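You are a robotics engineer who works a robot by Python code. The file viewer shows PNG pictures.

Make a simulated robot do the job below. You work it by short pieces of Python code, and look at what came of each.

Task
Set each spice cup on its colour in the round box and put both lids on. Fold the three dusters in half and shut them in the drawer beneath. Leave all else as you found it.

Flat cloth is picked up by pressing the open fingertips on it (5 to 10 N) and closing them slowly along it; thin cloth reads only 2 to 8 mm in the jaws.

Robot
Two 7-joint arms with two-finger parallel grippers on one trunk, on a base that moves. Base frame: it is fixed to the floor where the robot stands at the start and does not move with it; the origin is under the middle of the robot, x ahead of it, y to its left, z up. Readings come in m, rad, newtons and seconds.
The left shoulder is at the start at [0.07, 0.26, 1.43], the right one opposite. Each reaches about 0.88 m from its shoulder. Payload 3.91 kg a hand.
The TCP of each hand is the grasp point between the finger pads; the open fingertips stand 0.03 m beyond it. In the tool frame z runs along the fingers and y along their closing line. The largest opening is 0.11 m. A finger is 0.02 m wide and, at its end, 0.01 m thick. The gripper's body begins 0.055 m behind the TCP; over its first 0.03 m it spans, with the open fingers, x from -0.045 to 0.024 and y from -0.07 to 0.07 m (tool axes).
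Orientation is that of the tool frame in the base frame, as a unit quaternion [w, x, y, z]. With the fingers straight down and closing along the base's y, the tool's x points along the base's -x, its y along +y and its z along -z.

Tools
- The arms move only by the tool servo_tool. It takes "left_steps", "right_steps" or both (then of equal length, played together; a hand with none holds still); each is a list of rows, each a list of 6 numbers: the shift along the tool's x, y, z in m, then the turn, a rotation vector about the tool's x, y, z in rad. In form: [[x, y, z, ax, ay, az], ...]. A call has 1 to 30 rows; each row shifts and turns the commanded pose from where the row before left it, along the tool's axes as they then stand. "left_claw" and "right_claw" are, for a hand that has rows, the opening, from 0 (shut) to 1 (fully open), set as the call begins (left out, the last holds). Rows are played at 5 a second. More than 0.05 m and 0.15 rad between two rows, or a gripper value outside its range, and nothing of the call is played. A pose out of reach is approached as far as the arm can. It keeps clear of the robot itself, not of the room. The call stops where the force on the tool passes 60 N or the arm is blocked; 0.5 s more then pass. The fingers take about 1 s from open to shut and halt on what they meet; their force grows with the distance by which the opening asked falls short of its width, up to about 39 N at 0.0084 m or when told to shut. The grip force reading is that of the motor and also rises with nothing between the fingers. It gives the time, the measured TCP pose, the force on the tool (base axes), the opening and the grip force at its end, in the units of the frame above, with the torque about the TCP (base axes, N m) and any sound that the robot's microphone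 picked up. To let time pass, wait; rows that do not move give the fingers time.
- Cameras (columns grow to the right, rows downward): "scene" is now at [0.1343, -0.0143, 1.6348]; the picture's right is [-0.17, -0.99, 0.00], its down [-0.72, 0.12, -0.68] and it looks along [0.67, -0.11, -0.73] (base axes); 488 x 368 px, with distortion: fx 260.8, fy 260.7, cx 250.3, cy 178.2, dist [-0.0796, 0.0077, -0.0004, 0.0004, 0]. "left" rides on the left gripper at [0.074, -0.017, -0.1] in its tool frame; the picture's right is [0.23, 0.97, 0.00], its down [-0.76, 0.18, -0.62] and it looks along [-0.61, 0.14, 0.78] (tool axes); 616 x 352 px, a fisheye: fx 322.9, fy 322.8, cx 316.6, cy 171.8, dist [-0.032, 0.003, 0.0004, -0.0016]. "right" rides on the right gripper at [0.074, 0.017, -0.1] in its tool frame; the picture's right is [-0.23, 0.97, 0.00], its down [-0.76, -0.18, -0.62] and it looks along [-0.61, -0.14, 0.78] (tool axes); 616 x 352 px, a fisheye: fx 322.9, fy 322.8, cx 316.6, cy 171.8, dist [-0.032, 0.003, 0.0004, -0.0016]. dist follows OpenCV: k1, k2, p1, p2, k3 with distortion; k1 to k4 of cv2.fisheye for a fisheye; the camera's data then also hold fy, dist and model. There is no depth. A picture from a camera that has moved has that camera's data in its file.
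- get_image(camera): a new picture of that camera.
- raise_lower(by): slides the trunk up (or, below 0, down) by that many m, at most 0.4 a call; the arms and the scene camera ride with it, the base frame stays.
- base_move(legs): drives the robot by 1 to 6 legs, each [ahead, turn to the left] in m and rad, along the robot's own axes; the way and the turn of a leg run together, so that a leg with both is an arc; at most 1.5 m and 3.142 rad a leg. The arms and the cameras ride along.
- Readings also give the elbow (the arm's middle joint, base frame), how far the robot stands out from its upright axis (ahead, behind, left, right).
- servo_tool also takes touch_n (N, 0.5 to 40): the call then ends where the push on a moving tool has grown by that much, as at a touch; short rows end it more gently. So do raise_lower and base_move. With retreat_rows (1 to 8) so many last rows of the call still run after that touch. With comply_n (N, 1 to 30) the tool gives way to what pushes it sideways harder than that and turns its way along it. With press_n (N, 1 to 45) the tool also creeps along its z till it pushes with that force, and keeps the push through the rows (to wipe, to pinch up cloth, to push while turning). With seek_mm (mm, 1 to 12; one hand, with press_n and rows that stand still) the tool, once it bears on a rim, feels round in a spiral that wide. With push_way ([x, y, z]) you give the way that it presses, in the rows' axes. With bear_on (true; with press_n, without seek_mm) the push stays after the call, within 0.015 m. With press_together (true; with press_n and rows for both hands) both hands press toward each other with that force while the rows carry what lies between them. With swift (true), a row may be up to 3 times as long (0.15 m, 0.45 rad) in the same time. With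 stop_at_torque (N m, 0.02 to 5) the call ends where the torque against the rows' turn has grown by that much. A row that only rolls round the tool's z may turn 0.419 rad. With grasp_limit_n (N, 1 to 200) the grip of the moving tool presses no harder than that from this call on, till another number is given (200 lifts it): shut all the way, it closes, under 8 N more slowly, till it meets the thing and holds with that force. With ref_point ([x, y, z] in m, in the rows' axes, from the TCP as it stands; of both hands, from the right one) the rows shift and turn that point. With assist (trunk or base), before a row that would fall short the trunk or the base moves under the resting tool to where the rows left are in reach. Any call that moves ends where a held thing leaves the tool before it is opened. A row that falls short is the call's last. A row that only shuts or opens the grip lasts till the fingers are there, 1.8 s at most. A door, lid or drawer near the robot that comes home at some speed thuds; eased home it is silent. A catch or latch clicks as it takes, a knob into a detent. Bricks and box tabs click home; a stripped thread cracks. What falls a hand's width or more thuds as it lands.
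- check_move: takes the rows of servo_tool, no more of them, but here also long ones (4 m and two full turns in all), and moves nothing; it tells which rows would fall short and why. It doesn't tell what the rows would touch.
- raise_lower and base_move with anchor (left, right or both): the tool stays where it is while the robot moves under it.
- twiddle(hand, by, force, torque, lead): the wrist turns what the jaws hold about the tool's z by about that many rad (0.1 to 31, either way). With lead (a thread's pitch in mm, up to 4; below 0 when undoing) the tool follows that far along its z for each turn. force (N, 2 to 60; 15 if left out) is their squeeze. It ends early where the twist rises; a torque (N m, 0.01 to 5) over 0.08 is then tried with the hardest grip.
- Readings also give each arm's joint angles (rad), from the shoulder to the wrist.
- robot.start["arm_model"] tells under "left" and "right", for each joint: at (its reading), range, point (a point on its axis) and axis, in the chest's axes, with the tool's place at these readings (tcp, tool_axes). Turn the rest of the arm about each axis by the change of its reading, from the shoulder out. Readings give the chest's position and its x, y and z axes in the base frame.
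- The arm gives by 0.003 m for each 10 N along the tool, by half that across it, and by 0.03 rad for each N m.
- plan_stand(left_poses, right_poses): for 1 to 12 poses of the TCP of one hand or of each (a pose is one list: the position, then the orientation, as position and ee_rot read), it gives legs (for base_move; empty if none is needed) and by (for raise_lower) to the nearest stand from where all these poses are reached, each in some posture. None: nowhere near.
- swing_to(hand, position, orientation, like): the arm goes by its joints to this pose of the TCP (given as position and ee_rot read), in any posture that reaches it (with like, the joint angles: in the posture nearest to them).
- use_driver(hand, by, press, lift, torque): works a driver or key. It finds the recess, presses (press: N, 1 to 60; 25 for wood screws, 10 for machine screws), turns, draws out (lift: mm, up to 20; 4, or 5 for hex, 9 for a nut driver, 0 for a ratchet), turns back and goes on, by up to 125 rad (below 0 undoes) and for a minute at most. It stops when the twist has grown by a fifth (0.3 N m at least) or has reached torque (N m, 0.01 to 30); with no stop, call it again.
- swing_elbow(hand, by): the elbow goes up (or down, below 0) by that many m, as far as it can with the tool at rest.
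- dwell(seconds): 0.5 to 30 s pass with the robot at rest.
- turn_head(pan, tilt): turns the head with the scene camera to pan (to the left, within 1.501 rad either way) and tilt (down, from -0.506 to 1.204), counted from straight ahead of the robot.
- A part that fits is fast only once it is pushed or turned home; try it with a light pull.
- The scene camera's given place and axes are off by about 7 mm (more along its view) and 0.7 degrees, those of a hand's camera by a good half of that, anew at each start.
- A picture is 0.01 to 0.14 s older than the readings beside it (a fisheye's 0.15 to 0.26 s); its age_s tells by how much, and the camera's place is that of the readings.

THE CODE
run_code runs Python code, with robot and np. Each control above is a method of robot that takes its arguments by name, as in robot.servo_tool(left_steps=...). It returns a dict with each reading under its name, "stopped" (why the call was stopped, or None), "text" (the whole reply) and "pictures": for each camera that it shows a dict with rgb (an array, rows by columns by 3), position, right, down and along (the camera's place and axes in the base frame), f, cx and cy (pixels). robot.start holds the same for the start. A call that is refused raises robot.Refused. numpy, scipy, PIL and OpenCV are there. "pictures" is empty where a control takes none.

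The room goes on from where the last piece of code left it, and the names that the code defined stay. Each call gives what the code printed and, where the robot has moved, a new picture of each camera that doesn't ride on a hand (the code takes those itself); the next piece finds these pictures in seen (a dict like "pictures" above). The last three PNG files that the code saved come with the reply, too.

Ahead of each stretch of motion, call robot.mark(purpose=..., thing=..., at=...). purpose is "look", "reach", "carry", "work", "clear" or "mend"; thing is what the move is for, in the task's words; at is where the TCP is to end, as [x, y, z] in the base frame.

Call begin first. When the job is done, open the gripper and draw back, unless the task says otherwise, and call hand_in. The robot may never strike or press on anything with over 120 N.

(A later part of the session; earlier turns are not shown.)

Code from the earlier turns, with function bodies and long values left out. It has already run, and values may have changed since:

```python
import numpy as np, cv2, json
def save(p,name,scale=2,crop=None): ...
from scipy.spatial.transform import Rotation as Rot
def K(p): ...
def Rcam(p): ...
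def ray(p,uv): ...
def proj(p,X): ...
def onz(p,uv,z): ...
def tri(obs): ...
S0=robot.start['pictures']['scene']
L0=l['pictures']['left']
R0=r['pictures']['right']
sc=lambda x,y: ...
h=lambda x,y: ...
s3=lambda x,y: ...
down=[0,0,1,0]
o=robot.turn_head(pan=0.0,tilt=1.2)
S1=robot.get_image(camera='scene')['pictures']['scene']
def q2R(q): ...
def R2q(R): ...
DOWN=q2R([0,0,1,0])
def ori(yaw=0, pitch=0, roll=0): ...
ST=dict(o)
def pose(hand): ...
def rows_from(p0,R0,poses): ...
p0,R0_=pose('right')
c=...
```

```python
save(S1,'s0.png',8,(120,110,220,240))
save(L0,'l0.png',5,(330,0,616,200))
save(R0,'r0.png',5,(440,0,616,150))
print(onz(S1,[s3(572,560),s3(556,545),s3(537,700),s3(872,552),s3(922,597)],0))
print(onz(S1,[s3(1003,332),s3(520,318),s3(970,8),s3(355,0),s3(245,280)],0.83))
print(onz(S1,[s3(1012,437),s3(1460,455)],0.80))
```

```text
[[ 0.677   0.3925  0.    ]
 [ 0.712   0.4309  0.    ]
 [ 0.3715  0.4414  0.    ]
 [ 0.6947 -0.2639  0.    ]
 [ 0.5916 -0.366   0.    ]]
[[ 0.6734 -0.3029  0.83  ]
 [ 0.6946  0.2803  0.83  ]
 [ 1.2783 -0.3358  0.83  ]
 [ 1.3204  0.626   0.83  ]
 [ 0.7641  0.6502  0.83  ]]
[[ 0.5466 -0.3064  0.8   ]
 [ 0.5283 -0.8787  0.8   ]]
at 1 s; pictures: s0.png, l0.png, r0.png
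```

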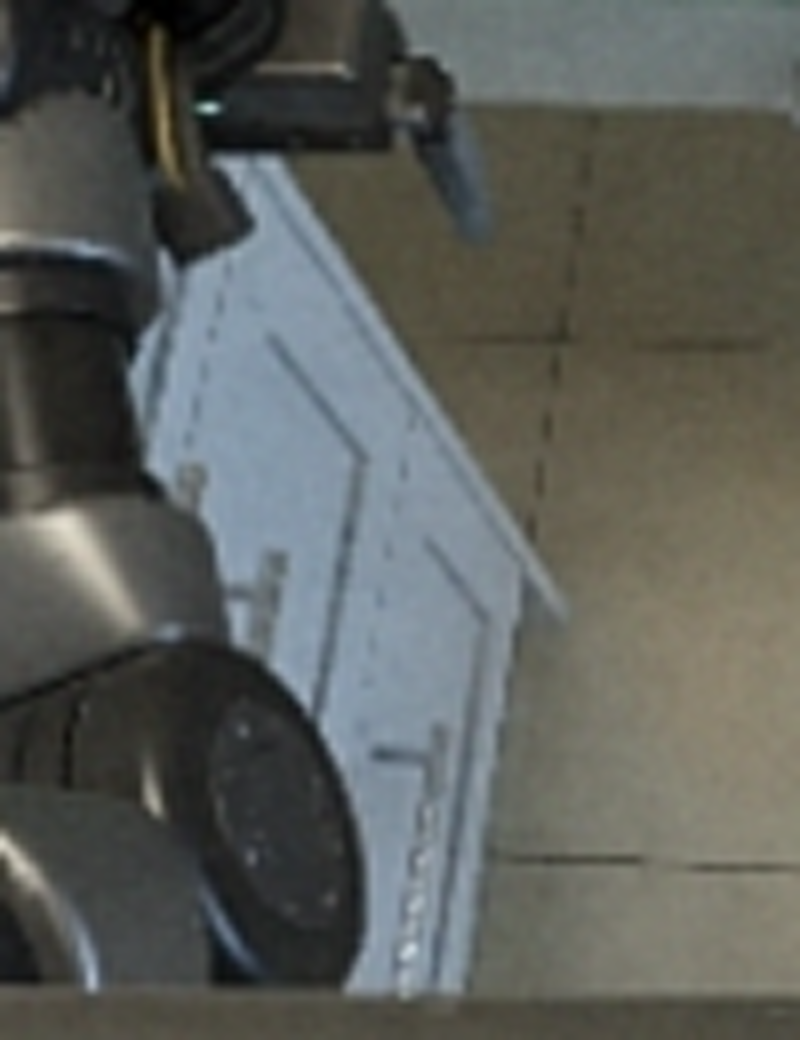

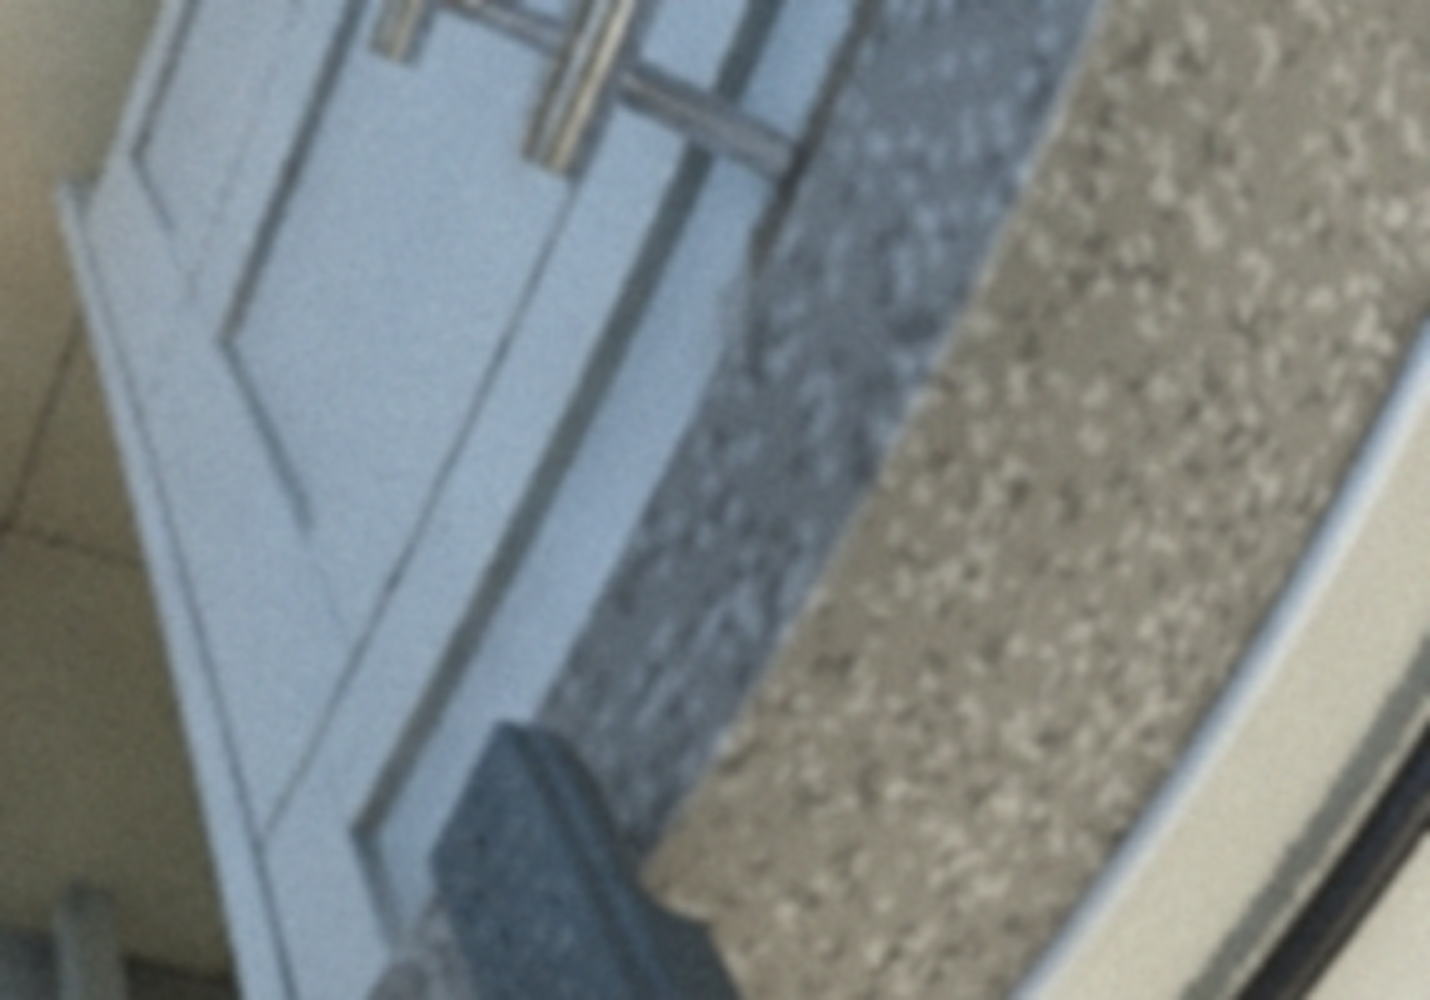

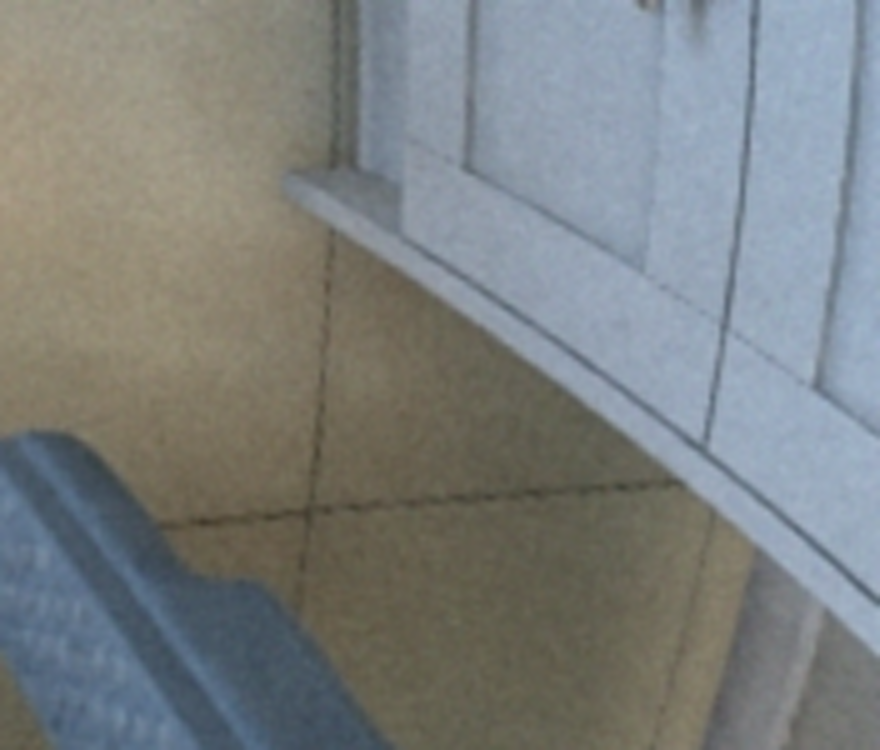

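```python
from scipy.optimize import least_squares
AM=robot.start['arm_model']
def fk(hand,q):
    m=AM[hand]; R=np.eye(3); t=np.zeros(3); P=[]
    for i in range(7):
        a=np.array(m['axis'][i]); a=a/np.linalg.norm(a); pt=np.array(m['point'][i])
        P.append(R@pt+t)
        Ri=Rot.from_rotvec(a*(q[i]-m['at'][i])).as_matrix()
        t=R@(pt-Ri@pt)+t; R=R@Ri
    return R@np.array(m['tcp'])+t, R@np.array(m['tool_axes']).T, np.array(P)
def ik(hand,p,R,stand,q0=None,margin=0.05):
    # stand = (x,y,heading,chest z)
    m=AM[hand]; Rb=Rot.from_euler('z',stand[2]); c=np.array([stand[0],stand[1],stand[3]])
    pl=Rb.inv().apply(np.array(p)-c); Rl=Rb.inv()*R
    rg=np.array(m['range']); q0=np.array(m['at'] if q0 is None else q0)
    def f(q):
        a,B,P=fk(hand,q)
        return np.r_[(a-pl)*10,(Rl.inv()*Rot.from_matrix(B)).as_rotvec(),0.003*(q-q0)]
    s=least_squares(f,np.clip(q0,rg[:,0]+margin+1e-3,rg[:,1]-margin-1e-3),bounds=(rg[:,0]+margin,rg[:,1]-margin))
    a,B,P=fk(hand,s.x)
    return s.x,np.linalg.norm(s.fun[:3])/10,np.linalg.norm(s.fun[3:6]),Rb.apply(P[3])+c
bc=np.array([1.122,0.06]); sp={n:bc+0.066*np.array([np.cos(np.radians(a)),np.sin(np.radians(a))]) for n,a in dict(red=0,green=60,blue=120,black=180,orange=240,yellow=300).items()}
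T=[('left',[0.78,0.59,0.88],0),('left',[0.78,0.59,0.98],0),('left',[1.15,0.52,0.88],0),('left',[*bc,0.88],0),('left',[*bc,1.0],0),('left',[*sp['yellow'],0.88],-60),('left',[*sp['orange'],0.88],60),
('right',[*sp['red'],0.88],0),('right',[*sp['green'],0.88],60),('right',[*sp['blue'],0.88],-60),('right',[*sp['black'],0.88],0),('right',[1.21,-0.26,0.88],0),('right',[1.035,-0.21,0.98],0)]
for stand in [(0.55,0.055,0,1.25),(0.58,0.055,0,1.28),(0.55,0.055,0,1.21)]:
    print(stand)
    for hand,p,y in T:
        q,e,er,el=ik(hand,p,ori(y),stand); print(' ',hand,np.round(p,3),y,np.round(q,2),round(e,4),round(er,3),el)
```

```text
(0.55, 0.055, 0, 1.25)
  left [0.78 0.59 0.88] 0 [-0.59  0.81  0.06  2.39  1.42 -1.96 -0.92] 0.0062 0.303 [0.5002 0.5906 1.0178]
  left [0.78 0.59 0.98] 0 [-0.67  0.98  0.15  2.46  1.42 -1.96 -0.81] 0.0542 0.449 [0.5152 0.6327 1.0702]
  left [1.15 0.52 0.88] 0 [ 0.69  0.21  0.38  1.24 -0.22 -1.96 -0.22] 0.0 0.0 [0.8751 0.4063 0.9842]
  left [1.122 0.06  0.88 ] 0 [ 0.63 -0.29 -0.37  1.28 -0.   -1.96  0.47] 0.0009 0.014 [0.8553 0.1954 0.9773]
  left [1.122 0.06  1.   ] 0 [ 0.61 -0.28 -0.38  1.67  0.   -1.96  0.47] 0.0158 0.38 [0.8508 0.1978 0.9725]
  left [1.155 0.003 0.88 ] -60 [ 0.74 -0.35 -0.49  1.06  0.12 -1.78 -0.58] 0.0056 0.105 [0.8767 0.1711 1.0104]
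  left [1.089 0.003 0.88 ] 60 [ 0.61 -0.35 -0.51  1.28  0.07 -1.96  1.59] 0.0009 0.013 [0.8415 0.1707 0.9777]
  right [1.188 0.06  0.88 ] 0 [ 0.86 -0.34 -0.29  0.85  0.05 -1.76  0.4 ] 0.0 0.0 [ 0.9069 -0.0703  1.0415]
  right [1.155 0.117 0.88 ] 60 [ 0.73 -0.35 -0.51  1.07  0.05 -1.75 -0.49] 0.007 0.143 [ 0.8744 -0.0609  1.0083]
  right [1.089 0.117 0.88 ] -60 [ 0.64 -0.35 -0.6   1.23  0.31 -1.96  1.44] 0.0 0.001 [ 0.8496 -0.0584  0.9859]
  right [1.056 0.06  0.88 ] 0 [ 0.42 -0.24 -0.49  1.63  0.   -1.96  0.55] 0.0066 0.154 [ 0.7936 -0.0996  0.9295]
  right [ 1.21 -0.26  0.88] 0 [ 0.78  0.06  0.09  1.1  -0.07 -1.89 -0.04] 0.0 0.0 [ 0.9075 -0.2311  1.0037]
  right [ 1.035 -0.21   0.98 ] 0 [ 0.22 -0.02  0.03  2.3  -0.03 -1.96 -0.01] 0.0181 0.569 [ 0.7341 -0.1997  0.8881]
(0.58, 0.055, 0, 1.28)
  left [0.78 0.59 0.88] 0 [-0.05 -0.09  1.12  2.31  0.01 -1.96 -1.13] 0.0076 0.24 [0.6427 0.3073 0.9005]
  left [0.78 0.59 0.98] 0 [-0.74  0.88  0.19  2.46  1.42 -1.96 -0.89] 0.0441 0.378 [0.5129 0.6106 1.0849]
  left [1.15 0.52 0.88] 0 [ 0.61  0.16  0.53  1.31 -0.48 -1.96 -0.07] 0.0 0.0 [0.885  0.3923 0.9921]
  left [1.122 0.06  0.88 ] 0 [ 0.53 -0.32 -0.28  1.34 -0.32 -1.96  0.7 ] 0.0 0.0 [0.8552 0.1896 0.9864]
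  left [1.122 0.06  1.   ] 0 [ 0.51 -0.26 -0.43  1.75  0.   -1.96  0.5 ] 0.0141 0.364 [0.8523 0.2058 0.978 ]
  left [1.155 0.003 0.88 ] -60 [ 0.67 -0.35 -0.52  1.08  0.2  -1.79 -0.62] 0.0025 0.045 [0.8884 0.1704 1.0226]
  left [1.089 0.003 0.88 ] 60 [ 0.5  -0.35 -0.48  1.34 -0.13 -1.95  1.75] 0.0 0.0 [0.8424 0.1719 0.9858]
  right [1.188 0.06  0.88 ] 0 [ 0.74 -0.32 -0.35  0.99  0.06 -1.78  0.41] 0.0 0.0 [ 0.9104 -0.0763  1.036 ]
  right [1.155 0.117 0.88 ] 60 [ 0.66 -0.35 -0.54  1.09  0.13 -1.77 -0.54] 0.0042 0.082 [ 0.8858 -0.0601  1.0205]
  right [1.089 0.117 0.88 ] -60 [ 0.57 -0.31 -0.72  1.29  0.46 -1.95  1.38] 0.0 0.0 [ 0.8601 -0.0698  0.9945]
  right [1.056 0.06  0.88 ] 0 [ 0.35 -0.22 -0.54  1.65  0.   -1.96  0.58] 0.0045 0.107 [ 0.8001 -0.1071  0.9456]
  right [ 1.21 -0.26  0.88] 0 [ 0.67  0.05  0.1   1.22 -0.07 -1.89 -0.05] 0.0 0.0 [ 0.9079 -0.229   1.0027]
  right [ 1.035 -0.21   0.98 ] 0 [ 0.83  0.78 -1.5   2.39  1.42 -1.96  0.11] 0.0101 0.494 [ 0.8653 -0.4497  1.0854]
(0.55, 0.055, 0, 1.21)
  left [0.78 0.59 0.88] 0 [-0.65  0.92  0.07  2.46  1.42 -1.96 -0.81] 0.0143 0.356 [0.5063 0.6174 1.0103]
  left [0.78 0.59 0.98] 0 [-0.7   1.03  0.23  2.46  1.42 -1.96 -0.81] 0.0788 0.522 [0.5215 0.6435 1.0467]
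  left [1.15 0.52 0.88] 0 [ 0.65  0.23  0.29  1.4  -0.   -1.96 -0.37] 0.0072 0.129 [0.8665 0.4103 0.9376]
  left [1.122 0.06  0.88 ] 0 [ 0.61 -0.28 -0.38  1.44  0.   -1.96  0.47] 0.0078 0.146 [0.8503 0.198  0.932 ]
  left [1.122 0.06  1.   ] 0 [ 0.63 -0.29 -0.37  1.75  0.   -1.96  0.47] 0.0188 0.484 [0.8559 0.1952 0.938 ]
  left [1.155 0.003 0.88 ] -60 [ 0.81 -0.35 -0.6   1.08  0.5  -1.9  -0.86] 0.0065 0.088 [0.8906 0.1684 0.9879]
  left [1.089 0.003 0.88 ] 60 [ 0.58 -0.35 -0.48  1.43  0.   -1.96  1.63] 0.0077 0.145 [0.8353 0.1717 0.9323]
  right [1.188 0.06  0.88 ] 0 [ 0.88 -0.34 -0.29  0.94  0.05 -1.87  0.39] 0.0 0.0 [ 0.9116 -0.069   1.0089]
  right [1.155 0.117 0.88 ] 60 [ 0.79 -0.35 -0.62  1.11  0.45 -1.87 -0.79] 0.0089 0.13 [ 0.8867 -0.0581  0.9836]
  right [1.089 0.117 0.88 ] -60 [ 0.61 -0.35 -0.54  1.4   0.1  -1.96  1.59] 0.0068 0.13 [ 0.8414 -0.06    0.9381]
  right [1.056 0.06  0.88 ] 0 [ 0.42 -0.24 -0.5   1.76  0.   -1.96  0.55] 0.0107 0.275 [ 0.7917 -0.1008  0.8881]
  right [ 1.21 -0.26  0.88] 0 [ 0.8   0.07  0.06  1.2   0.   -1.96 -0.09] 0.0031 0.038 [ 0.9115 -0.2324  0.9686]
  right [ 1.035 -0.21   0.98 ] 0 [ 1.07  0.81 -1.63  2.45  1.42 -1.96  0.21] 0.0136 0.642 [ 0.8677 -0.4572  1.0716]
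at 1 s; pictures: none, as the robot has not moved
```

```python
def ikbest(hand,p,R,stand,margin=0.03,q0=None):
    best=None
    seeds=[q0] if q0 is not None else [None,[0.8,0.9,1.3 if hand=='left' else -1.3,1.5,-1.0 if hand=='left' else 1.0,-1.6,0]]
    for s in seeds:
        r_=ik(hand,p,R,stand,s,margin)
        if best is None or r_[1]*10+r_[2]<best[1]*10+best[2]: best=r_
        if best[1]<0.001 and best[2]<0.005: break
    return best
import time; t0=time.time()
for pitch in (0,15):
  for dy in (0.0,0.2):
    print('pitch',pitch,'y',dy)
    for dz in (0.25,0.3,0.35,0.4,0.45,0.5,0.55):
        s=''
        for x in np.arange(0.3,0.76,0.05):
            q,e,er,el=ikbest('left',[x,dy,1.43-dz],ori(0,pitch),(0,0,0,1.43))
            s+='#' if (e<0.001 and er<0.005) else '.'
        print('  dz',dz,s)
print(time.time()-t0)
```

```text
pitch 0 y 0.0
  dz 0.25 ........#.
  dz 0.3 .......##.
  dz 0.35 ......##..
  dz 0.4 .....###..
  dz 0.45 ...#####..
  dz 0.5 #######...
  dz 0.55 #######...
pitch 0 y 0.2
  dz 0.25 .........#
  dz 0.3 ........##
  dz 0.35 .......##.
  dz 0.4 ......###.
  dz 0.45 ....#####.
  dz 0.5 ########..
  dz 0.55 ########..
pitch 15 y 0.0
  dz 0.25 .......###
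  dz 0.3 ......###.
  dz 0.35 .....####.
  dz 0.4 ...######.
  dz 0.45 #########.
  dz 0.5 ########..
  dz 0.55 #######...
pitch 15 y 0.2
  dz 0.25 ........##
  dz 0.3 .......###
  dz 0.35 ......####
  dz 0.4 ##########
  dz 0.45 ##########
  dz 0.5 #########.
  dz 0.55 #########.
17.51630163192749
at 1 s; pictures: none, as the robot has not moved
```

```python
T=[('left','white',[0.78,0.59],[(0,15),(30,15),(45,15),(30,0)]),('left','yellow',[0.89,0.565],[(0,15),(0,0)]),('left','lid1',[1.15,0.52],[(0,0)]),('left','ctr',bc,[(0,0),(0,15),(-20,15)]),
('left','s yellow',sp['yellow'],[(-60,0),(-60,15)]),('left','s orange',sp['orange'],[(60,0)]),
('right','s red',sp['red'],[(0,0),(0,15)]),('right','s green',sp['green'],[(60,0),(60,15)]),('right','s blue',sp['blue'],[(-60,0)]),('right','s black',sp['black'],[(0,0),(0,15)]),('right','blue',[1.21,-0.26],[(0,0)]),('right','red',[1.035,-0.21],[(0,0),(0,15)])]
for stand in [(0.58,0.06,0,1.43),(0.58,0.06,0,1.39),(0.55,0.06,0,1.39)]:
    print(stand)
    for hand,n,p,os_ in T:
        s=''
        for y,pi in os_:
            s+=f' ({y},{pi}):'
            for z in (0.88,0.975):
                q,e,er,el=ikbest(hand,[*p,z],ori(y,pi),stand); s+='#' if (e<0.001 and er<0.005) else f'[{e:.3f},{er:.2f}]'
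        print('  ',hand,n,s)
```

```text
(0.58, 0.06, 0, 1.43)
   left white  (0,15):## (30,15):## (45,15):## (30,0):#[0.002,0.06]
   left yellow  (0,15):## (0,0):#[0.002,0.06]
   left lid1  (0,0):##
   left ctr  (0,0):## (0,15):## (-20,15):##
   left s yellow  (-60,0):[0.003,0.05]# (-60,15):##
   left s orange  (60,0):##
   right s red  (0,0):[0.002,0.03]# (0,15):##
   right s green  (60,0):[0.003,0.05]# (60,15):##
   right s blue  (-60,0):##
   right s black  (0,0):## (0,15):##
   right blue  (0,0):##
   right red  (0,0):#[0.001,0.03] (0,15):##
(0.58, 0.06, 0, 1.39)
   left white  (0,15):#[0.004,0.12] (30,15):## (45,15):## (30,0):#[0.006,0.18]
   left yellow  (0,15):#[0.001,0.04] (0,0):#[0.006,0.18]
   left lid1  (0,0):##
   left ctr  (0,0):## (0,15):## (-20,15):##
   left s yellow  (-60,0):## (-60,15):##
   left s orange  (60,0):##
   right s red  (0,0):## (0,15):##
   right s green  (60,0):#[0.001,0.02] (60,15):##
   right s blue  (-60,0):##
   right s black  (0,0):#[0.002,0.04] (0,15):##
   right blue  (0,0):##
   right red  (0,0):#[0.005,0.16] (0,15):##
(0.55, 0.06, 0, 1.39)
   left white  (0,15):#[0.003,0.10] (30,15):## (45,15):## (30,0):#[0.006,0.18]
   left yellow  (0,15):#[0.000,0.01] (0,0):#[0.006,0.17]
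   left lid1  (0,0):##
   left ctr  (0,0):## (0,15):## (-20,15):##
   left s yellow  (-60,0):[0.004,0.07]# (-60,15):##
   left s orange  (60,0):##
   right s red  (0,0):[0.003,0.05]# (0,15):##
   right s green  (60,0):[0.004,0.07]# (60,15):##
   right s blue  (-60,0):##
   right s black  (0,0):## (0,15):##
   right blue  (0,0):##
   right red  (0,0):#[0.005,0.13] (0,15):##
at 1 s; pictures: none, as the robot has not moved
```

```python
from scipy.spatial.transform import Slerp
def dense(p0,R0,wps,blend=0.03):
    P=[np.array(p0,float)]+[np.array(w[0],float) for w in wps]; Rs=[R0]+[w[1] for w in wps]
    B=[0]+[(w[2] if len(w)>2 else blend) for w in wps]
    n=len(P); sl=Slerp(np.arange(n),Rot.concatenate(Rs))
    L=[max(np.linalg.norm(P[i+1]-P[i]),1e-6) for i in range(n-1)]
    f=lambda u:(lambda i:P[i]+(P[i+1]-P[i])*(u-i))(min(int(u),n-2))
    pts=[];us=[];u0=0.
    for i in range(1,n):
        if i<n-1 and B[i]>0:
            a=min(B[i]/L[i-1],0.5); b=min(B[i]/L[i],0.5)
        else: a=b=0
        for u in np.linspace(u0,i-a,40): pts.append(f(u)); us.append(u)
        if a>0:
            for t in np.linspace(0,1,30):
                pts.append((1-t)**2*f(i-a)+2*t*(1-t)*P[i]+t*t*f(i+b)); us.append((1-t)**2*(i-a)+2*t*(1-t)*i+t*t*(i+b))
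        u0=i+b
    return np.array(pts),np.clip(np.array(us),0,n-1),sl
def path(p0,R0,wps,v=0.04,w=0.12,blend=0.03,n=None,ease=(2,2)):
    pts,us,sl=dense(p0,R0,wps,blend); Rs=sl(us)
    d=np.maximum(np.linalg.norm(np.diff(pts,axis=0),axis=1)/v,(Rs[:-1].inv()*Rs[1:]).magnitude()/w)
    s=np.r_[0,np.cumsum(d+1e-9)]
    def prof(n):
        k=np.arange(n); return np.minimum(1,np.minimum((k+1)/(ease[0]+1),(n-k)/(ease[1]+1)))
    if n is None:
        n=1
        while prof(n).sum()<s[-1]: n+=1
    t=np.cumsum(prof(n)); t=t/t[-1]*s[-1]
    pp=np.stack([np.interp(t,s,pts[:,j]) for j in range(3)],1); RR=sl(np.interp(t,s,us))
    return [(pp[i],RR[i]) for i in range(n)]
def upd(o,show=('left','right')):
    global ST
    ST={**ST,**{k:v for k,v in o.items() if k!='pictures'}}
    known=('stopped','text','pictures','time','trunk travel left (down, up)','robot x, y, heading','stands out','chest position','chest axes','head pan, tilt')
    print('t',o.get('time'),'stopped:',o['stopped'],'chest',o.get('chest position'),{k:v for k,v in o.items() if k not in known and not k.startswith(('left_','right_'))})
    for hd in show:
        print(' ',hd,o[hd+'_position'],o[hd+'_ee_rot'],'F',o[hd+'_ft_force'],'T',o[hd+'_ft_torque'],'w',o[hd+'_grip_width'],'gf',o[hd+'_gripper_force'],'el',o[hd+'_elbow'],'q',o[hd+'_joint angles'])
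        ex={k:v for k,v in o.items() if k.startswith(hd+'_') and k[len(hd)+1:] not in('position','ee_rot','ft_force','ft_torque','grip_width','gripper_force','elbow','joint angles')}
        if ex: print('   ',ex)
    return o
def plan(left=None,right=None,**kw):
    W={k:v for k,v in (('left',left),('right',right)) if v is not None}
    n=kw.pop('n',None) or max(len(path(*pose(k),v,**kw)) for k,v in W.items())
    return {k+'_steps':rows_from(*pose(k),path(*pose(k),v,n=n,**kw)) for k,v in W.items()}
def go(left=None,right=None,lc=None,rc=None,dry=False,opts={},**kw):
    a=plan(left,right,**kw); n=len(next(iter(a.values())))
    if n>30: raise Exception(f'{n} rows')
    c=robot.check_move(**a)
    if dry or 'every row is in reach' not in c['text']:
        print(n,'rows;',c['text'])
        if not dry: raise Exception('not in reach')
        return
    if lc is not None: a['left_claw']=lc/0.11
    if rc is not None: a['right_claw']=rc/0.11
    return upd(robot.servo_tool(**a,**opts),[k for k,v in (('left',left),('right',right)) if v is not None])
def cam(c): return robot.get_image(camera=c)['pictures'][c]
robot.mark(purpose="reach",thing="spice cups",at=[0.95,0.34,0.995])
go(left=[([0.38,0.28,0.995],ori(0,15))],right=[([0.40,-0.23,0.995],ori(0,15))],lc=0.08,rc=0.08)
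```

```text
7 rows; left hand would fall short: row 1, 2, 3, 4, 5, 6, 7 (row 1: the arm would meet the robot's body; short by 0.01 m and 0.017 rad; another posture of the arm reaches the last pose; with assist the robot looks for a place from which the rows are in reach)
right hand would fall short: row 7 (row 7: the arm would meet the robot's body; short by 0.011 m and 0.017 rad; the last pose is in reach with the trunk moved by -0.1 m; with assist the robot looks for a place from which the rows are in reach)
Traceback (most recent call last):
  File "code11", line 59, in <module>
    go(left=[([0.38,0.28,0.995],ori(0,15))],right=[([0.40,-0.23,0.995],ori(0,15))],lc=0.08,rc=0.08)
    ~~^^^^^^^^^^^^^^^^^^^^^^^^^^^^^^^^^^^^^^^^^^^^^^^^^^^^^^^^^^^^^^^^^^^^^^^^^^^^^^^^^^^^^^^^^^^^^
  File "code11", line 52, in go
    if not dry: raise Exception('not in reach')
                ^^^^^^^^^^^^^^^^^^^^^^^^^^^^^^^
Exception: not in reach
at 1 s; pictures: scene
```

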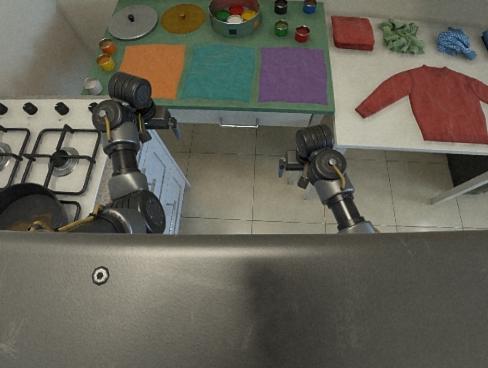

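```python
def chk(hand,wps):
    return robot.check_move(**{hand+'_steps':rows_from(*pose(hand),[(w[0],w[1]) for w in wps])})['text']
ok=lambda t:'every row is in reach' in t
t0=time.time()
for pitch in (0,10,15,20,25):
  print('pitch',pitch)
  for z in (0.88,0.94,0.975,1.0):
    s=''
    for x in np.arange(0.25,0.71,0.05):
        s+='#' if ok(chk('right',[([0.5,-0.2,0.86],ori(0,pitch)),([x,-0.2,z],ori(0,pitch))])) else '.'
    print('  z',z,s)
print(time.time()-t0)
```

```text
pitch 0
  z 0.88 #########.
  z 0.94 #....####.
  z 0.975 ......####
  z 1.0 .......###
pitch 10
  z 0.88 #########.
  z 0.94 ##########
  z 0.975 ##########
  z 1.0 ###...####
pitch 15
  z 0.88 ##########
  z 0.94 ##########
  z 0.975 ##########
  z 1.0 ##########
pitch 20
  z 0.88 ##########
  z 0.94 ##########
  z 0.975 ##########
  z 1.0 ##########
pitch 25
  z 0.88 ##########
  z 0.94 ##########
  z 0.975 ##########
  z 1.0 ##########
12.413381576538086
at 1 s; pictures: scene
```

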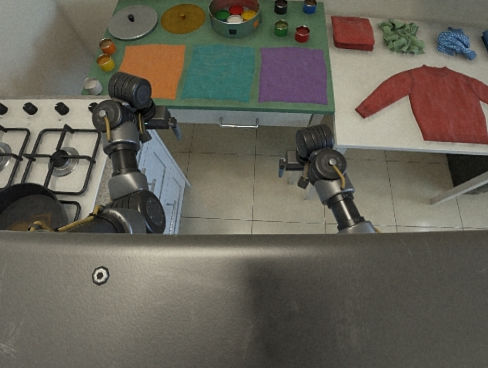

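```python
for pl,pi in (([0.40,0.28,0.99],25),([0.45,0.28,0.99],25),([0.40,0.28,0.99],30),([0.48,0.28,0.99],20),([0.52,0.28,0.99],15)):
    print(pl,pi,ik('left',pl,ori(0,pi),(0,0,0,1.43))[0]); go(left=[(pl,ori(0,pi))],dry=True)
for pl,pi in (([0.43,-0.23,0.98],15),([0.43,-0.23,0.98],20),([0.40,-0.23,0.98],20),([0.40,-0.23,0.96],15)):
    print(pl,pi,ik('right',pl,ori(0,pi),(0,0,0,1.43))[0]); go(right=[(pl,ori(0,pi))],dry=True)
```

```text
[0.4, 0.28, 0.99] 25 [-0.0819 -0.3514  0.5113  2.2158 -0.5775 -1.6046 -0.0341]
6 rows; left hand would fall short: row 1, 2, 3, 4, 5, 6 (row 1: the arm would meet the robot's body; short by 0.011 m and 0.035 rad; another posture of the arm reaches the last pose; with assist the robot looks for a place from which the rows are in reach)
[0.45, 0.28, 0.99] 25 [ 0.0413 -0.2655  0.4855  2.0788 -0.7486 -1.6216  0.2006]
6 rows; left hand would fall short: row 4 (row 4: the arm would meet the robot's body; short by 0.01 m and 0.052 rad; another posture of the arm reaches the last pose; with assist the robot looks for a place from which the rows are in reach)
[0.4, 0.28, 0.99] 30 [-0.1451 -0.3514  0.466   2.2319 -0.4318 -1.4819 -0.1445]
7 rows; left hand would fall short: row 4 (row 4: the arm would meet the robot's body; short by 0.024 m and 0.105 rad; another posture of the arm reaches the last pose; with assist the robot looks for a place from which the rows are in reach)
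[0.48, 0.28, 0.99] 20 [ 0.1471 -0.2137  0.4409  1.9576 -0.7439 -1.7224  0.2612]
5 rows; left hand would fall short: row 4 (row 4: the arm would meet the robot's body; short by 0.012 m and 0.07 rad; another posture of the arm reaches the last pose; with assist the robot looks for a place from which the rows are in reach)
[0.52, 0.28, 0.99] 15 [ 0.2743 -0.1521  0.3885  1.7803 -0.7333 -1.789   0.3303]
5 rows; every row is in reach
[0.43, -0.23, 0.98] 15 [-0.0187  0.0404 -0.1309  2.0634  0.0115 -1.7802  0.1257]
6 rows; every row is in reach
[0.43, -0.23, 0.98] 20 [-0.0612  0.0657 -0.1495  2.0942  0.0018 -1.6791  0.1614]
6 rows; every row is in reach
[0.4, -0.23, 0.98] 20 [-0.1365  0.0929 -0.1725  2.1708  0.007  -1.6772  0.1887]
6 rows; every row is in reach
[0.4, -0.23, 0.96] 15 [-0.1133  0.0591 -0.1457  2.0933  0.0084 -1.7139  0.1488]
6 rows; every row is in reach
at 1 s; pictures: scene
```

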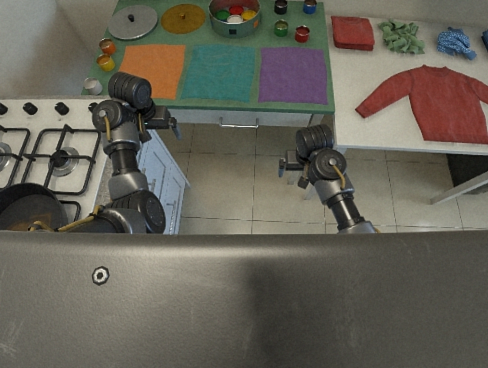

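```python
for pl,y,pi in (([0.45,0.28,0.975],0,20),([0.45,0.28,0.975],20,20),([0.42,0.30,0.975],30,20),([0.42,0.30,0.975],30,15),([0.42,0.25,0.975],0,20),([0.47,0.28,0.975],20,15)):
    print(pl,y,pi,ik('left',pl,ori(y,pi),(0,0,0,1.43))[0]); go(left=[(pl,ori(y,pi))],dry=True); go(left=[([0.52,0.28,0.96],ori(y/2,pi)),(pl,ori(y,pi))],dry=True)
```

```text
[0.45, 0.28, 0.975] 0 20 [ 0.0637 -0.2354  0.4609  2.0118 -0.7523 -1.681   0.2405]
5 rows; left hand would fall short: row 4 (row 4: the arm would meet the robot's body; short by 0.017 m and 0.07 rad; another posture of the arm reaches the last pose; with assist the robot looks for a place from which the rows are in reach)
7 rows; left hand would fall short: row 6 (row 6: the arm would meet the robot's body; short by 0.009 m and 0.0 rad; another posture of the arm reaches the last pose; with assist the robot looks for a place from which the rows are in reach)
[0.45, 0.28, 0.975] 20 20 [ 0.0214 -0.0226  0.1682  2.0057 -0.6753 -1.7086  0.8324]
7 rows; every row is in reach
7 rows; every row is in reach
[0.42, 0.3, 0.975] 30 20 [-0.0429 -0.0013  0.1853  2.0774 -0.6797 -1.7422  0.9939]
8 rows; every row is in reach
9 rows; every row is in reach
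[0.42, 0.3, 0.975] 30 15 [ 0.0038 -0.0957  0.2862  2.0518 -0.6511 -1.8207  0.8408]
7 rows; every row is in reach
8 rows; every row is in reach
[0.42, 0.25, 0.975] 0 20 [-0.0393 -0.2408  0.3559  2.0986 -0.7543 -1.6803  0.3306]
5 rows; left hand would fall short: row 3 (row 3: the arm would meet the robot's body; short by 0.023 m and 0.07 rad; another posture of the arm reaches the last pose; with assist the robot looks for a place from which the rows are in reach)
8 rows; left hand would fall short: row 7 (row 7: the arm would meet the robot's body; short by 0.022 m and 0.0 rad; another posture of the arm reaches the last pose; with assist the robot looks for a place from which the rows are in reach)
[0.47, 0.28, 0.975] 20 15 [ 0.1152 -0.0783  0.2317  1.9123 -0.6514 -1.7887  0.7357]
6 rows; every row is in reach
7 rows; every row is in reach
at 1 s; pictures: scene
```

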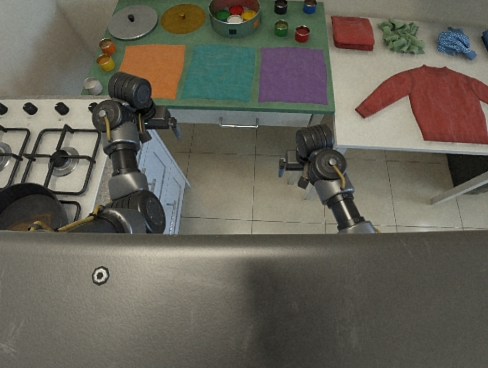

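```python
st=np.array([0.575,0.06])
for hand,n,p,y,pi,src in [('left','ctr',bc,0,15,[0.78,0.59]),('left','ctr',bc,-20,15,[0.78,0.59]),('left','yellow',sp['yellow'],-60,15,[0.89,0.565]),('left','orange',sp['orange'],60,0,[0.98,0.58]),('left','orange',sp['orange'],60,10,[0.98,0.58]),('left','orange',sp['orange'],-120,10,[0.98,0.58]),
   ('right','red',sp['red'],0,15,[1.035,-0.21]),('right','green',sp['green'],60,15,[1.07,-0.13]),('right','blue',sp['blue'],-60,0,[1.21,-0.26]),('right','blue',sp['blue'],-60,10,[1.21,-0.26]),('right','black',sp['black'],0,12,[1.21,-0.136])]:
    a=np.array(src)-st; b=np.array(p)-st
    y0=40 if hand=='left' else y/2
    W=[([*a,0.88],ori(y0,pi)),([*a,0.94],ori(y0,pi)),([*b,0.975],ori(y,pi)),([*b,0.88],ori(y,pi))]
    rows=rows_from(*pose(hand),path(*pose(hand),W,n=30,blend=0))
    print(hand,n,y,pi,robot.check_move(**{hand+'_steps':rows})['text'])
```

```text
left ctr 0 15 left hand would fall short: row 8 (row 8: the arm would meet the robot's body; short by 0.017 m and 0.035 rad; another posture of the arm reaches the last pose; with assist the robot looks for a place from which the rows are in reach)
left ctr -20 15 left hand would fall short: row 8, 26, 27 (row 8: the arm would meet the robot's body; short by 0.017 m and 0.035 rad; another posture of the arm reaches the last pose; with assist the robot looks for a place from which the rows are in reach)
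left yellow -60 15 left hand would fall short: row 12, 24, 25, 26, 27, 28, 29, 30 (row 12: the arm would meet the robot's body; short by 0.026 m and 0.07 rad; another posture of the arm reaches the last pose; with assist the robot looks for a place from which the rows are in reach)
left orange 60 0 left hand would fall short: row 22, 26, 27, 28, 29, 30 (row 22: the arm would meet the robot's body; short by 0.011 m and 0.0 rad; another posture of the arm reaches the last pose; with assist the robot looks for a place from which the rows are in reach)
left orange 60 10 left hand would fall short: row 24, 26, 27, 28, 29, 30 (row 24: the arm would meet the robot's body; short by 0.012 m and 0.0 rad; the last pose is in reach with the trunk moved by -0.15 m; with assist the robot looks for a place from which the rows are in reach)
left orange -120 10 left hand would fall short: row 11, 12, 13, 14, 15, 16, 17, 18, 19, 20, 21, 22, 23, 24, 25, 26, 27 (row 11: the arm would meet the robot's body; short by 0.009 m and 0.035 rad; another posture of the arm reaches the last pose; with assist the robot looks for a place from which the rows are in reach)
right red 0 15 every row is in reach
right green 60 15 every row is in reach
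right blue -60 0 right hand would fall short: row 23, 24, 25, 26, 27, 28, 29, 30 (row 23: the arm would meet the robot's body; short by 0.012 m and 0.017 rad; another posture of the arm reaches the last pose; with assist the robot looks for a place from which the rows are in reach)
right blue -60 10 right hand would fall short: row 25, 26, 27, 28, 29, 30 (row 25: the arm would meet the robot's body; short by 0.024 m and 0.035 rad; the last pose is in reach with the trunk moved by -0.15 m; with assist the robot looks for a place from which the rows are in reach)
right black 0 12 every row is in reach
at 1 s; pictures: scene
```

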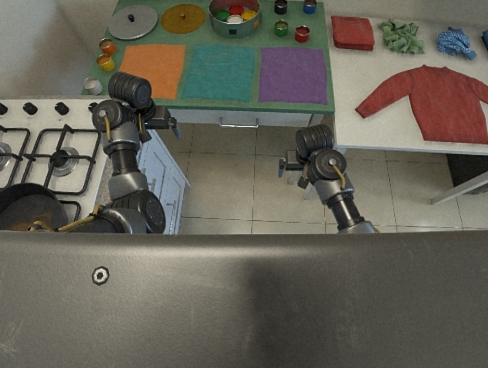

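```python
for hand,n,p,y,pi,src,y0 in [('left','ctr',bc,0,15,[0.78,0.59],60),('left','yellow',sp['yellow'],-60,15,[0.89,0.565],50),('left','orange',sp['orange'],60,0,[0.98,0.58],60),('left','orange',sp['orange'],60,10,[0.98,0.58],60),
   ('right','blue',sp['blue'],-60,0,[1.21,-0.26],-30),('right','blue',sp['blue'],-60,10,[1.21,-0.26],-30)]:
    a=np.array(src)-st; b=np.array(p)-st
    W=[([*a,0.88],ori(y0,pi)),([*a,0.94],ori(y0,pi)),([*b,0.975],ori(y,pi)),([*b,0.88],ori(y,pi))]
    rows=rows_from(*pose(hand),path(*pose(hand),W,n=30,blend=0))
    oh='left' if hand=='right' else 'right'; sg=1 if oh=='left' else -1
    r2=rows_from(*pose(oh),path(*pose(oh),[([0.5,0.42*sg,0.93],ori(20*sg,15))],n=10))+[[0]*6]*20
    print(hand,n,y,pi,robot.check_move(**{hand+'_steps':rows,oh+'_steps':r2})['text'])
```

```text
left ctr 0 15 left hand would fall short: row 13, 14, 15, 16, 17, 18, 19, 20, 21, 22, 23, 24, 25, 26, 27, 28, 29, 30 (row 13: the arm would meet the robot's body; short by 0.02 m and 0.035 rad; another posture of the arm reaches the last pose; with assist the robot looks for a place from which the rows are in reach)
left yellow -60 15 left hand would fall short: row 22, 24, 25, 26, 27, 28, 29, 30 (row 22: the arm would meet the robot's body; short by 0.018 m and 0.052 rad; another posture of the arm reaches the last pose; with assist the robot looks for a place from which the rows are in reach)
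left orange 60 0 left hand would fall short: row 23, 26, 27, 28, 29, 30 (row 23: the arm would meet the robot's body; short by 0.02 m and 0.0 rad; another posture of the arm reaches the last pose; with assist the robot looks for a place from which the rows are in reach)
left orange 60 10 left hand would fall short: row 25, 27, 28, 29, 30 (row 25: the arm would meet the robot's body; short by 0.028 m and 0.0 rad; the last pose is in reach with the trunk moved by -0.15 m; with assist the robot looks for a place from which the rows are in reach)
right blue -60 0 right hand would fall short: row 23, 24, 25, 26, 27, 28, 29, 30 (row 23: the arm would meet the robot's body; short by 0.012 m and 0.017 rad; another posture of the arm reaches the last pose; with assist the robot looks for a place from which the rows are in reach)
right blue -60 10 right hand would fall short: row 25, 26, 27, 28, 29, 30 (row 25: the arm would meet the robot's body; short by 0.024 m and 0.035 rad; the last pose is in reach with the trunk moved by -0.15 m; with assist the robot looks for a place from which the rows are in reach)
at 1 s; pictures: scene
```

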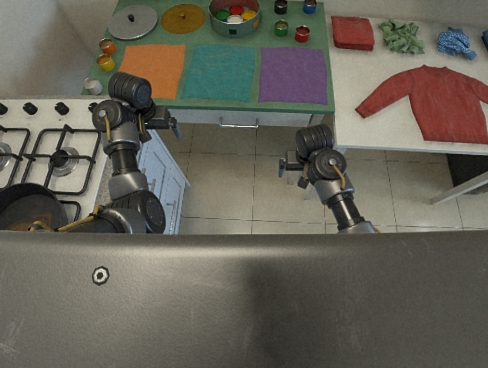

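```python
def jac(hand,q):
    a,B,P=fk(hand,q); J=np.zeros((6,7))
    for i in range(7):
        d=np.zeros(7); d[i]=1e-5; a2,B2,_=fk(hand,q+d)
        J[:3,i]=(a2-a)/1e-5; J[3:,i]=Rot.from_matrix(B2@B.T).as_rotvec()/1e-5
    return a,B,P,J
def follow(hand,q,poses,stand):
    Rb=Rot.from_euler('z',stand[2]); c=np.array([stand[0],stand[1],stand[3]]); out=[]; q=np.array(q,float); rg=np.array(AM[hand]['range'])
    for p,R in poses:
        pl=Rb.inv().apply(np.array(p)-c); Rl=(Rb.inv()*R).as_matrix()
        for it in range(8):
            a,B,P,J=jac(hand,q); e=np.r_[pl-a,Rot.from_matrix(Rl@B.T).as_rotvec()]
            if np.linalg.norm(e)<1e-4: break
            q=np.clip(q+J.T@np.linalg.solve(J@J.T+1e-5*np.eye(6),e),rg[:,0],rg[:,1])
        out.append((q.copy(),np.linalg.norm(e[:3]),Rb.apply(P[3])+c))
    return out
for hand,n,p,y,pi,src,y0 in [('right','blue',sp['blue'],-60,0,[1.21,-0.26],-30),('right','green',sp['green'],60,15,[1.07,-0.13],30),('left','ctr',bc,0,15,[0.78,0.59],60)]:
    a=np.array(src)-st; b=np.array(p)-st
    W=[([*a,0.88],ori(y0,pi)),([*a,0.94],ori(y0,pi)),([*b,0.975],ori(y,pi)),([*b,0.88],ori(y,pi))]
    ps=path(*pose(hand),W,n=30,blend=0)
    print(n)
    for i,(q,e,el) in enumerate(follow(hand,ST[hand+'_joint angles'],ps,(0,0,0,1.43))):
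        if i>=9: print(i+1,np.round(q,2),round(e,4),np.round(el,3))
```

```text
blue
10 [ 0.71  0.05  0.09  0.66  0.09 -1.37  0.33] 0.0001 [ 0.338 -0.283  1.163]
11 [ 0.68  0.05  0.08  0.79  0.1  -1.48  0.33] 0.0 [ 0.332 -0.283  1.157]
12 [ 0.67  0.06  0.07  0.92  0.11 -1.59  0.32] 0.0 [ 0.327 -0.284  1.152]
13 [ 0.63  0.03  0.03  1.    0.15 -1.64  0.37] 0.0 [ 0.318 -0.273  1.143]
14 [ 0.6   0.   -0.03  1.07  0.19 -1.67  0.43] 0.0 [ 0.308 -0.261  1.135]
15 [ 0.57 -0.02 -0.09  1.13  0.23 -1.7   0.49] 0.0 [ 0.3   -0.25   1.129]
16 [ 0.55 -0.04 -0.15  1.17  0.27 -1.73  0.55] 0.0 [ 0.293 -0.239  1.124]
17 [ 0.53 -0.06 -0.21  1.21  0.31 -1.75  0.62] 0.0 [ 0.287 -0.229  1.12 ]
18 [ 0.52 -0.09 -0.28  1.23  0.35 -1.77  0.69] 0.0 [ 0.283 -0.219  1.118]
19 [ 0.51 -0.11 -0.34  1.25  0.39 -1.78  0.76] 0.0 [ 0.279 -0.209  1.117]
20 [ 0.51 -0.13 -0.41  1.25  0.42 -1.79  0.83] 0.0 [ 0.277 -0.199  1.118]
21 [ 0.51 -0.16 -0.47  1.25  0.45 -1.8   0.9 ] 0.0 [ 0.275 -0.187  1.119]
22 [ 0.51 -0.19 -0.53  1.24  0.49 -1.8   0.97] 0.0 [ 0.273 -0.175  1.121]
23 [ 0.51 -0.22 -0.58  1.23  0.52 -1.8   1.04] 0.0 [ 0.273 -0.161  1.125]
24 [ 0.52 -0.26 -0.63  1.2   0.55 -1.8   1.11] 0.0 [ 0.272 -0.147  1.129]
25 [ 0.53 -0.3  -0.67  1.16  0.58 -1.79  1.17] 0.0 [ 0.271 -0.13   1.135]
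26 [ 0.53 -0.34 -0.69  1.1   0.59 -1.75  1.21] 0.0 [ 0.268 -0.115  1.14 ]
27 [ 0.51 -0.37 -0.63  1.01  0.57 -1.64  1.2 ] 0.0 [ 0.261 -0.108  1.14 ]
28 [ 0.5  -0.39 -0.57  0.91  0.53 -1.53  1.19] 0.0 [ 0.258 -0.1    1.142]
29 [ 0.51 -0.4  -0.52  0.82  0.49 -1.45  1.21] 0.0063 [ 0.26  -0.098  1.144]
30 [ 0.51 -0.4  -0.5   0.78  0.46 -1.41  1.23] 0.0107 [ 0.262 -0.099  1.145]
green
10 [ 0.12 -0.1   0.06  1.57 -0.35 -1.46 -0.23] 0.0 [ 0.145 -0.225  1.06 ]
11 [ 0.12 -0.13  0.09  1.64 -0.37 -1.53 -0.24] 0.0 [ 0.146 -0.216  1.061]
12 [ 0.13 -0.15  0.12  1.7  -0.38 -1.6  -0.26] 0.0 [ 0.149 -0.206  1.063]
13 [ 0.15 -0.17  0.12  1.73 -0.39 -1.65 -0.27] 0.0 [ 0.155 -0.199  1.065]
14 [ 0.17 -0.18  0.07  1.7  -0.39 -1.65 -0.25] 0.0 [ 0.163 -0.196  1.068]
15 [ 0.19 -0.18  0.03  1.66 -0.4  -1.65 -0.24] 0.0 [ 0.172 -0.192  1.071]
16 [ 0.22 -0.19 -0.01  1.62 -0.4  -1.64 -0.24] 0.0 [ 0.182 -0.188  1.075]
17 [ 0.25 -0.2  -0.05  1.58 -0.4  -1.64 -0.23] 0.0 [ 0.192 -0.184  1.079]
18 [ 0.28 -0.21 -0.09  1.53 -0.41 -1.63 -0.23] 0.0 [ 0.203 -0.178  1.084]
19 [ 0.32 -0.22 -0.12  1.48 -0.41 -1.62 -0.23] 0.0 [ 0.214 -0.172  1.09 ]
20 [ 0.35 -0.24 -0.15  1.42 -0.41 -1.61 -0.23] 0.0 [ 0.226 -0.166  1.097]
21 [ 0.39 -0.26 -0.18  1.36 -0.41 -1.59 -0.23] 0.0 [ 0.238 -0.159  1.105]
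22 [ 0.44 -0.27 -0.2   1.29 -0.41 -1.57 -0.24] 0.0 [ 0.25  -0.152  1.114]
23 [ 0.48 -0.29 -0.23  1.22 -0.41 -1.54 -0.24] 0.0 [ 0.263 -0.144  1.125]
24 [ 0.53 -0.31 -0.25  1.13 -0.4  -1.51 -0.25] 0.0 [ 0.276 -0.136  1.137]
25 [ 0.57 -0.32 -0.27  1.05 -0.39 -1.46 -0.26] 0.0 [ 0.286 -0.132  1.146]
26 [ 0.57 -0.31 -0.29  0.97 -0.37 -1.39 -0.26] 0.0 [ 0.288 -0.136  1.145]
27 [ 0.58 -0.3  -0.32  0.89 -0.35 -1.31 -0.27] 0.0 [ 0.292 -0.139  1.147]
28 [ 0.6  -0.3  -0.34  0.79 -0.33 -1.22 -0.28] 0.0 [ 0.297 -0.14   1.151]
29 [ 0.62 -0.3  -0.35  0.72 -0.31 -1.16 -0.3 ] 0.0 [ 0.301 -0.139  1.155]
30 [ 0.63 -0.3  -0.36  0.67 -0.29 -1.12 -0.31] 0.0 [ 0.304 -0.138  1.157]
ctr
10 [-0.11 -0.19  1.15  1.94 -0.52 -1.46  0.36] 0.0 [0.042 0.216 1.054]
11 [-0.01 -0.22  1.33  1.98 -0.56 -1.5   0.27] 0.0 [0.072 0.207 1.054]
12 [ 0.14 -0.25  1.5   2.11 -0.6  -1.65  0.12] 0.0 [0.126 0.198 1.06 ]
13 [ 0.1  -0.31  1.39  2.16 -0.66 -1.65  0.21] 0.0 [0.113 0.174 1.063]
14 [ 0.04 -0.35  1.25  2.19 -0.74 -1.65  0.35] 0.0 [0.096 0.159 1.065]
15 [-0.01 -0.36  1.1   2.21 -0.84 -1.66  0.51] 0.0 [0.079 0.153 1.066]
16 [-0.05 -0.35  0.95  2.21 -0.95 -1.68  0.69] 0.0 [0.068 0.153 1.066]
17 [-0.07 -0.33  0.81  2.2  -1.05 -1.72  0.85] 0.0 [0.066 0.157 1.065]
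18 [-0.06 -0.32  0.67  2.17 -1.14 -1.77  1.  ] 0.0 [0.071 0.16  1.064]
19 [-0.04 -0.3   0.54  2.12 -1.21 -1.81  1.11] 0.0 [0.082 0.162 1.064]
20 [-0.   -0.29  0.42  2.06 -1.26 -1.85  1.21] 0.0 [0.097 0.162 1.064]
21 [ 0.05 -0.29  0.31  1.98 -1.3  -1.88  1.3 ] 0.0 [0.116 0.162 1.066]
22 [ 0.11 -0.28  0.21  1.88 -1.32 -1.9   1.38] 0.0 [0.138 0.163 1.07 ]
23 [ 0.18 -0.27  0.11  1.77 -1.34 -1.9   1.46] 0.0 [0.164 0.164 1.075]
24 [ 0.26 -0.25  0.    1.63 -1.36 -1.88  1.54] 0.0 [0.194 0.167 1.084]
25 [ 0.36 -0.22 -0.13  1.48 -1.36 -1.82  1.63] 0.0 [0.23  0.172 1.097]
26 [ 0.49 -0.19 -0.3   1.32 -1.33 -1.69  1.72] 0.0 [0.271 0.181 1.118]
27 [ 0.63 -0.13 -0.54  1.16 -1.23 -1.49  1.78] 0.0 [0.31  0.194 1.144]
28 [ 0.67 -0.06 -0.78  1.08 -1.01 -1.28  1.75] 0.0 [0.32  0.216 1.148]
29 [ 0.68 -0.05 -0.9   1.01 -0.88 -1.18  1.7 ] 0.0 [0.322 0.219 1.149]
30 [ 0.68 -0.05 -0.95  0.97 -0.81 -1.13  1.67] 0.0 [0.322 0.217 1.15 ]
at 1 s; pictures: none, as the robot has not moved
```

```python
def ikp(hand,p,R,stand,j2,q0=None):
    m=AM[hand]; Rb=Rot.from_euler('z',stand[2]); c=np.array([stand[0],stand[1],stand[3]])
    pl=Rb.inv().apply(np.array(p)-c); Rl=Rb.inv()*R; rg=np.array(m['range']); q0=np.array(m['at'] if q0 is None else q0,float)
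    def f(q):
        a,B,P=fk(hand,q)
        return np.r_[(a-pl)*10,(Rl.inv()*Rot.from_matrix(B)).as_rotvec(),0.03*(q[1]-j2),0.0005*(q-q0)]
    s=least_squares(f,np.clip(q0,rg[:,0]+.02,rg[:,1]-.02),bounds=(rg[:,0]+.01,rg[:,1]-.01))
    return s.x,np.linalg.norm(s.fun[:3])/10,np.linalg.norm(s.fun[3:6]),Rb.apply(fk(hand,s.x)[2][3])+c
for pl,y,pi in (([0.33,0.33,0.985],20,20),([0.30,0.33,0.985],30,20),([0.36,0.30,0.985],10,20)):
  for j2 in (0.3,0.5):
    q,e,er,el=ikp('left',pl,ori(y,pi),(0,0,0,1.43),j2); print(pl,y,pi,np.round(q,2),round(e,4),round(er,3),el)
qL,_,_,_=ikp('left',[0.33,0.31,0.985],ori(20,20),(0,0,0,1.43),0.45); print(qL)
for t in np.linspace(0,1,6):
    a,B,P=fk('left',np.array(ST['left_joint angles'])*(1-t)+qL*t); print(np.round(a+[0,0,1.43],3),np.round(a+[0,0,1.43]+B@[0,0.065,0.03],3),np.round(P[3]+[0,0,1.43],3))
for p,y in (([0.78,0.59,0.88],45),([0.78,0.59,0.94],45)):
  for j2 in (0.2,0.45): print(ikp('left',p,ori(y,15),(0.575,0.06,0,1.43),j2))
```

```text
[0.33, 0.33, 0.985] 20 20 [-0.33  0.3  -0.14  2.33  0.38 -1.66  0.25] 0.0 0.0 [-0.0195  0.3676  1.077 ]
[0.33, 0.33, 0.985] 20 20 [-0.28  0.5  -0.38  2.33  0.67 -1.66  0.26] 0.0 0.0 [0.0055 0.431  1.0972]
[0.3, 0.33, 0.985] 30 20 [-0.42  0.3  -0.08  2.38  0.06 -1.66  0.69] 0.0 0.0 [-0.0488  0.3695  1.0864]
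[0.3, 0.33, 0.985] 30 20 [-0.38  0.5  -0.29  2.38  0.29 -1.66  0.74] 0.0 0.0 [-0.0274  0.4335  1.1066]
[0.36, 0.3, 0.985] 10 20 [-0.23  0.3  -0.25  2.27  0.49 -1.68  0.05] 0.0 0.0 [0.017  0.3643 1.0688]
[0.36, 0.3, 0.985] 10 20 [-0.13  0.5  -0.54  2.27  0.85 -1.68  0.02] 0.0 0.0 [0.0512 0.4272 1.0896]
[-0.2864  0.4492 -0.3432  2.3331  0.4176 -1.6678  0.4502]
[0.522 0.281 0.941] [0.522 0.346 0.911] [0.231 0.24  1.087]
[0.495 0.321 0.944] [0.487 0.388 0.921] [0.186 0.276 1.069]
[0.465 0.34  0.952] [0.453 0.408 0.932] [0.139 0.312 1.06 ]
[0.428 0.341 0.962] [0.415 0.409 0.942] [0.091 0.347 1.061]
[0.384 0.329 0.972] [0.371 0.396 0.95 ] [0.044 0.381 1.071]
[0.33  0.31  0.985] [0.317 0.375 0.957] [0.    0.415 1.09 ]
(array([-0.4043,  0.1996,  0.8857,  1.8516, -1.3006, -1.1273,  1.3607]), np.float64(4.073306854870914e-08), np.float64(9.357276014040089e-07), array([0.5188, 0.4187, 1.0857]))
(array([-0.5859,  0.4494,  0.5721,  1.8762, -1.0781, -0.9807,  1.6125]), np.float64(2.8114757488179395e-08), np.float64(6.8163415700213e-07), array([0.4821, 0.4996, 1.1377]))
(array([-0.3147,  0.1572,  0.4989,  2.0537,  1.4561, -1.7591, -1.054 ]), np.float64(2.1884630247266835e-06), np.float64(7.092391615219409e-05), array([0.5558, 0.394 , 1.0684]))
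(array([-0.3152,  0.158 ,  0.4979,  2.0537,  1.4561, -1.7594, -1.0526]), np.float64(1.4778482107210156e-05), np.float64(0.0004780121476398043), array([0.5556, 0.3942, 1.0685]))
at 1 s; pictures: none, as the robot has not moved
```

```python
robot.mark(purpose="reach",thing="spice cups",at=[0.995,0.34,0.975])
go(left=[([0.42,0.28,0.975],ori(30,20))],right=[([0.43,-0.23,0.98],ori(0,15))],lc=0.085,rc=0.085)
print(ST['stands out'])
```

```text
t 3.3 stopped: None chest [0.0002, -0.0001, 1.4299] {"left joints allow a turn about the tool's z of": [1.047, -2.094], "right joints allow a turn about the tool's z of": [3.142, 0.0]}
  left [0.4199, 0.28, 0.9748] [0.167, -0.255, 0.951, 0.043] F [0.1, 0.3, 0.2] T [0.0, 0.03, 0.0] w 0.085 gf 0.0 el [0.083, 0.276, 1.051] q [-0.047, 0.035, 0.079, 2.08, -0.625, -1.754, 1.052]
  right [0.4299, -0.2302, 0.9802] [0.128, -0.001, 0.992, 0.0] F [0.0, 0.3, -0.3] T [-0.04, 0.0, -0.01] w 0.085 gf 0.1 el [0.094, -0.268, 1.051] q [-0.017, 0.031, -0.117, 2.063, -0.007, -1.787, 0.126]
[0.46, 0.28, 0.34, 0.32]
at 3 s; pictures: scene
```

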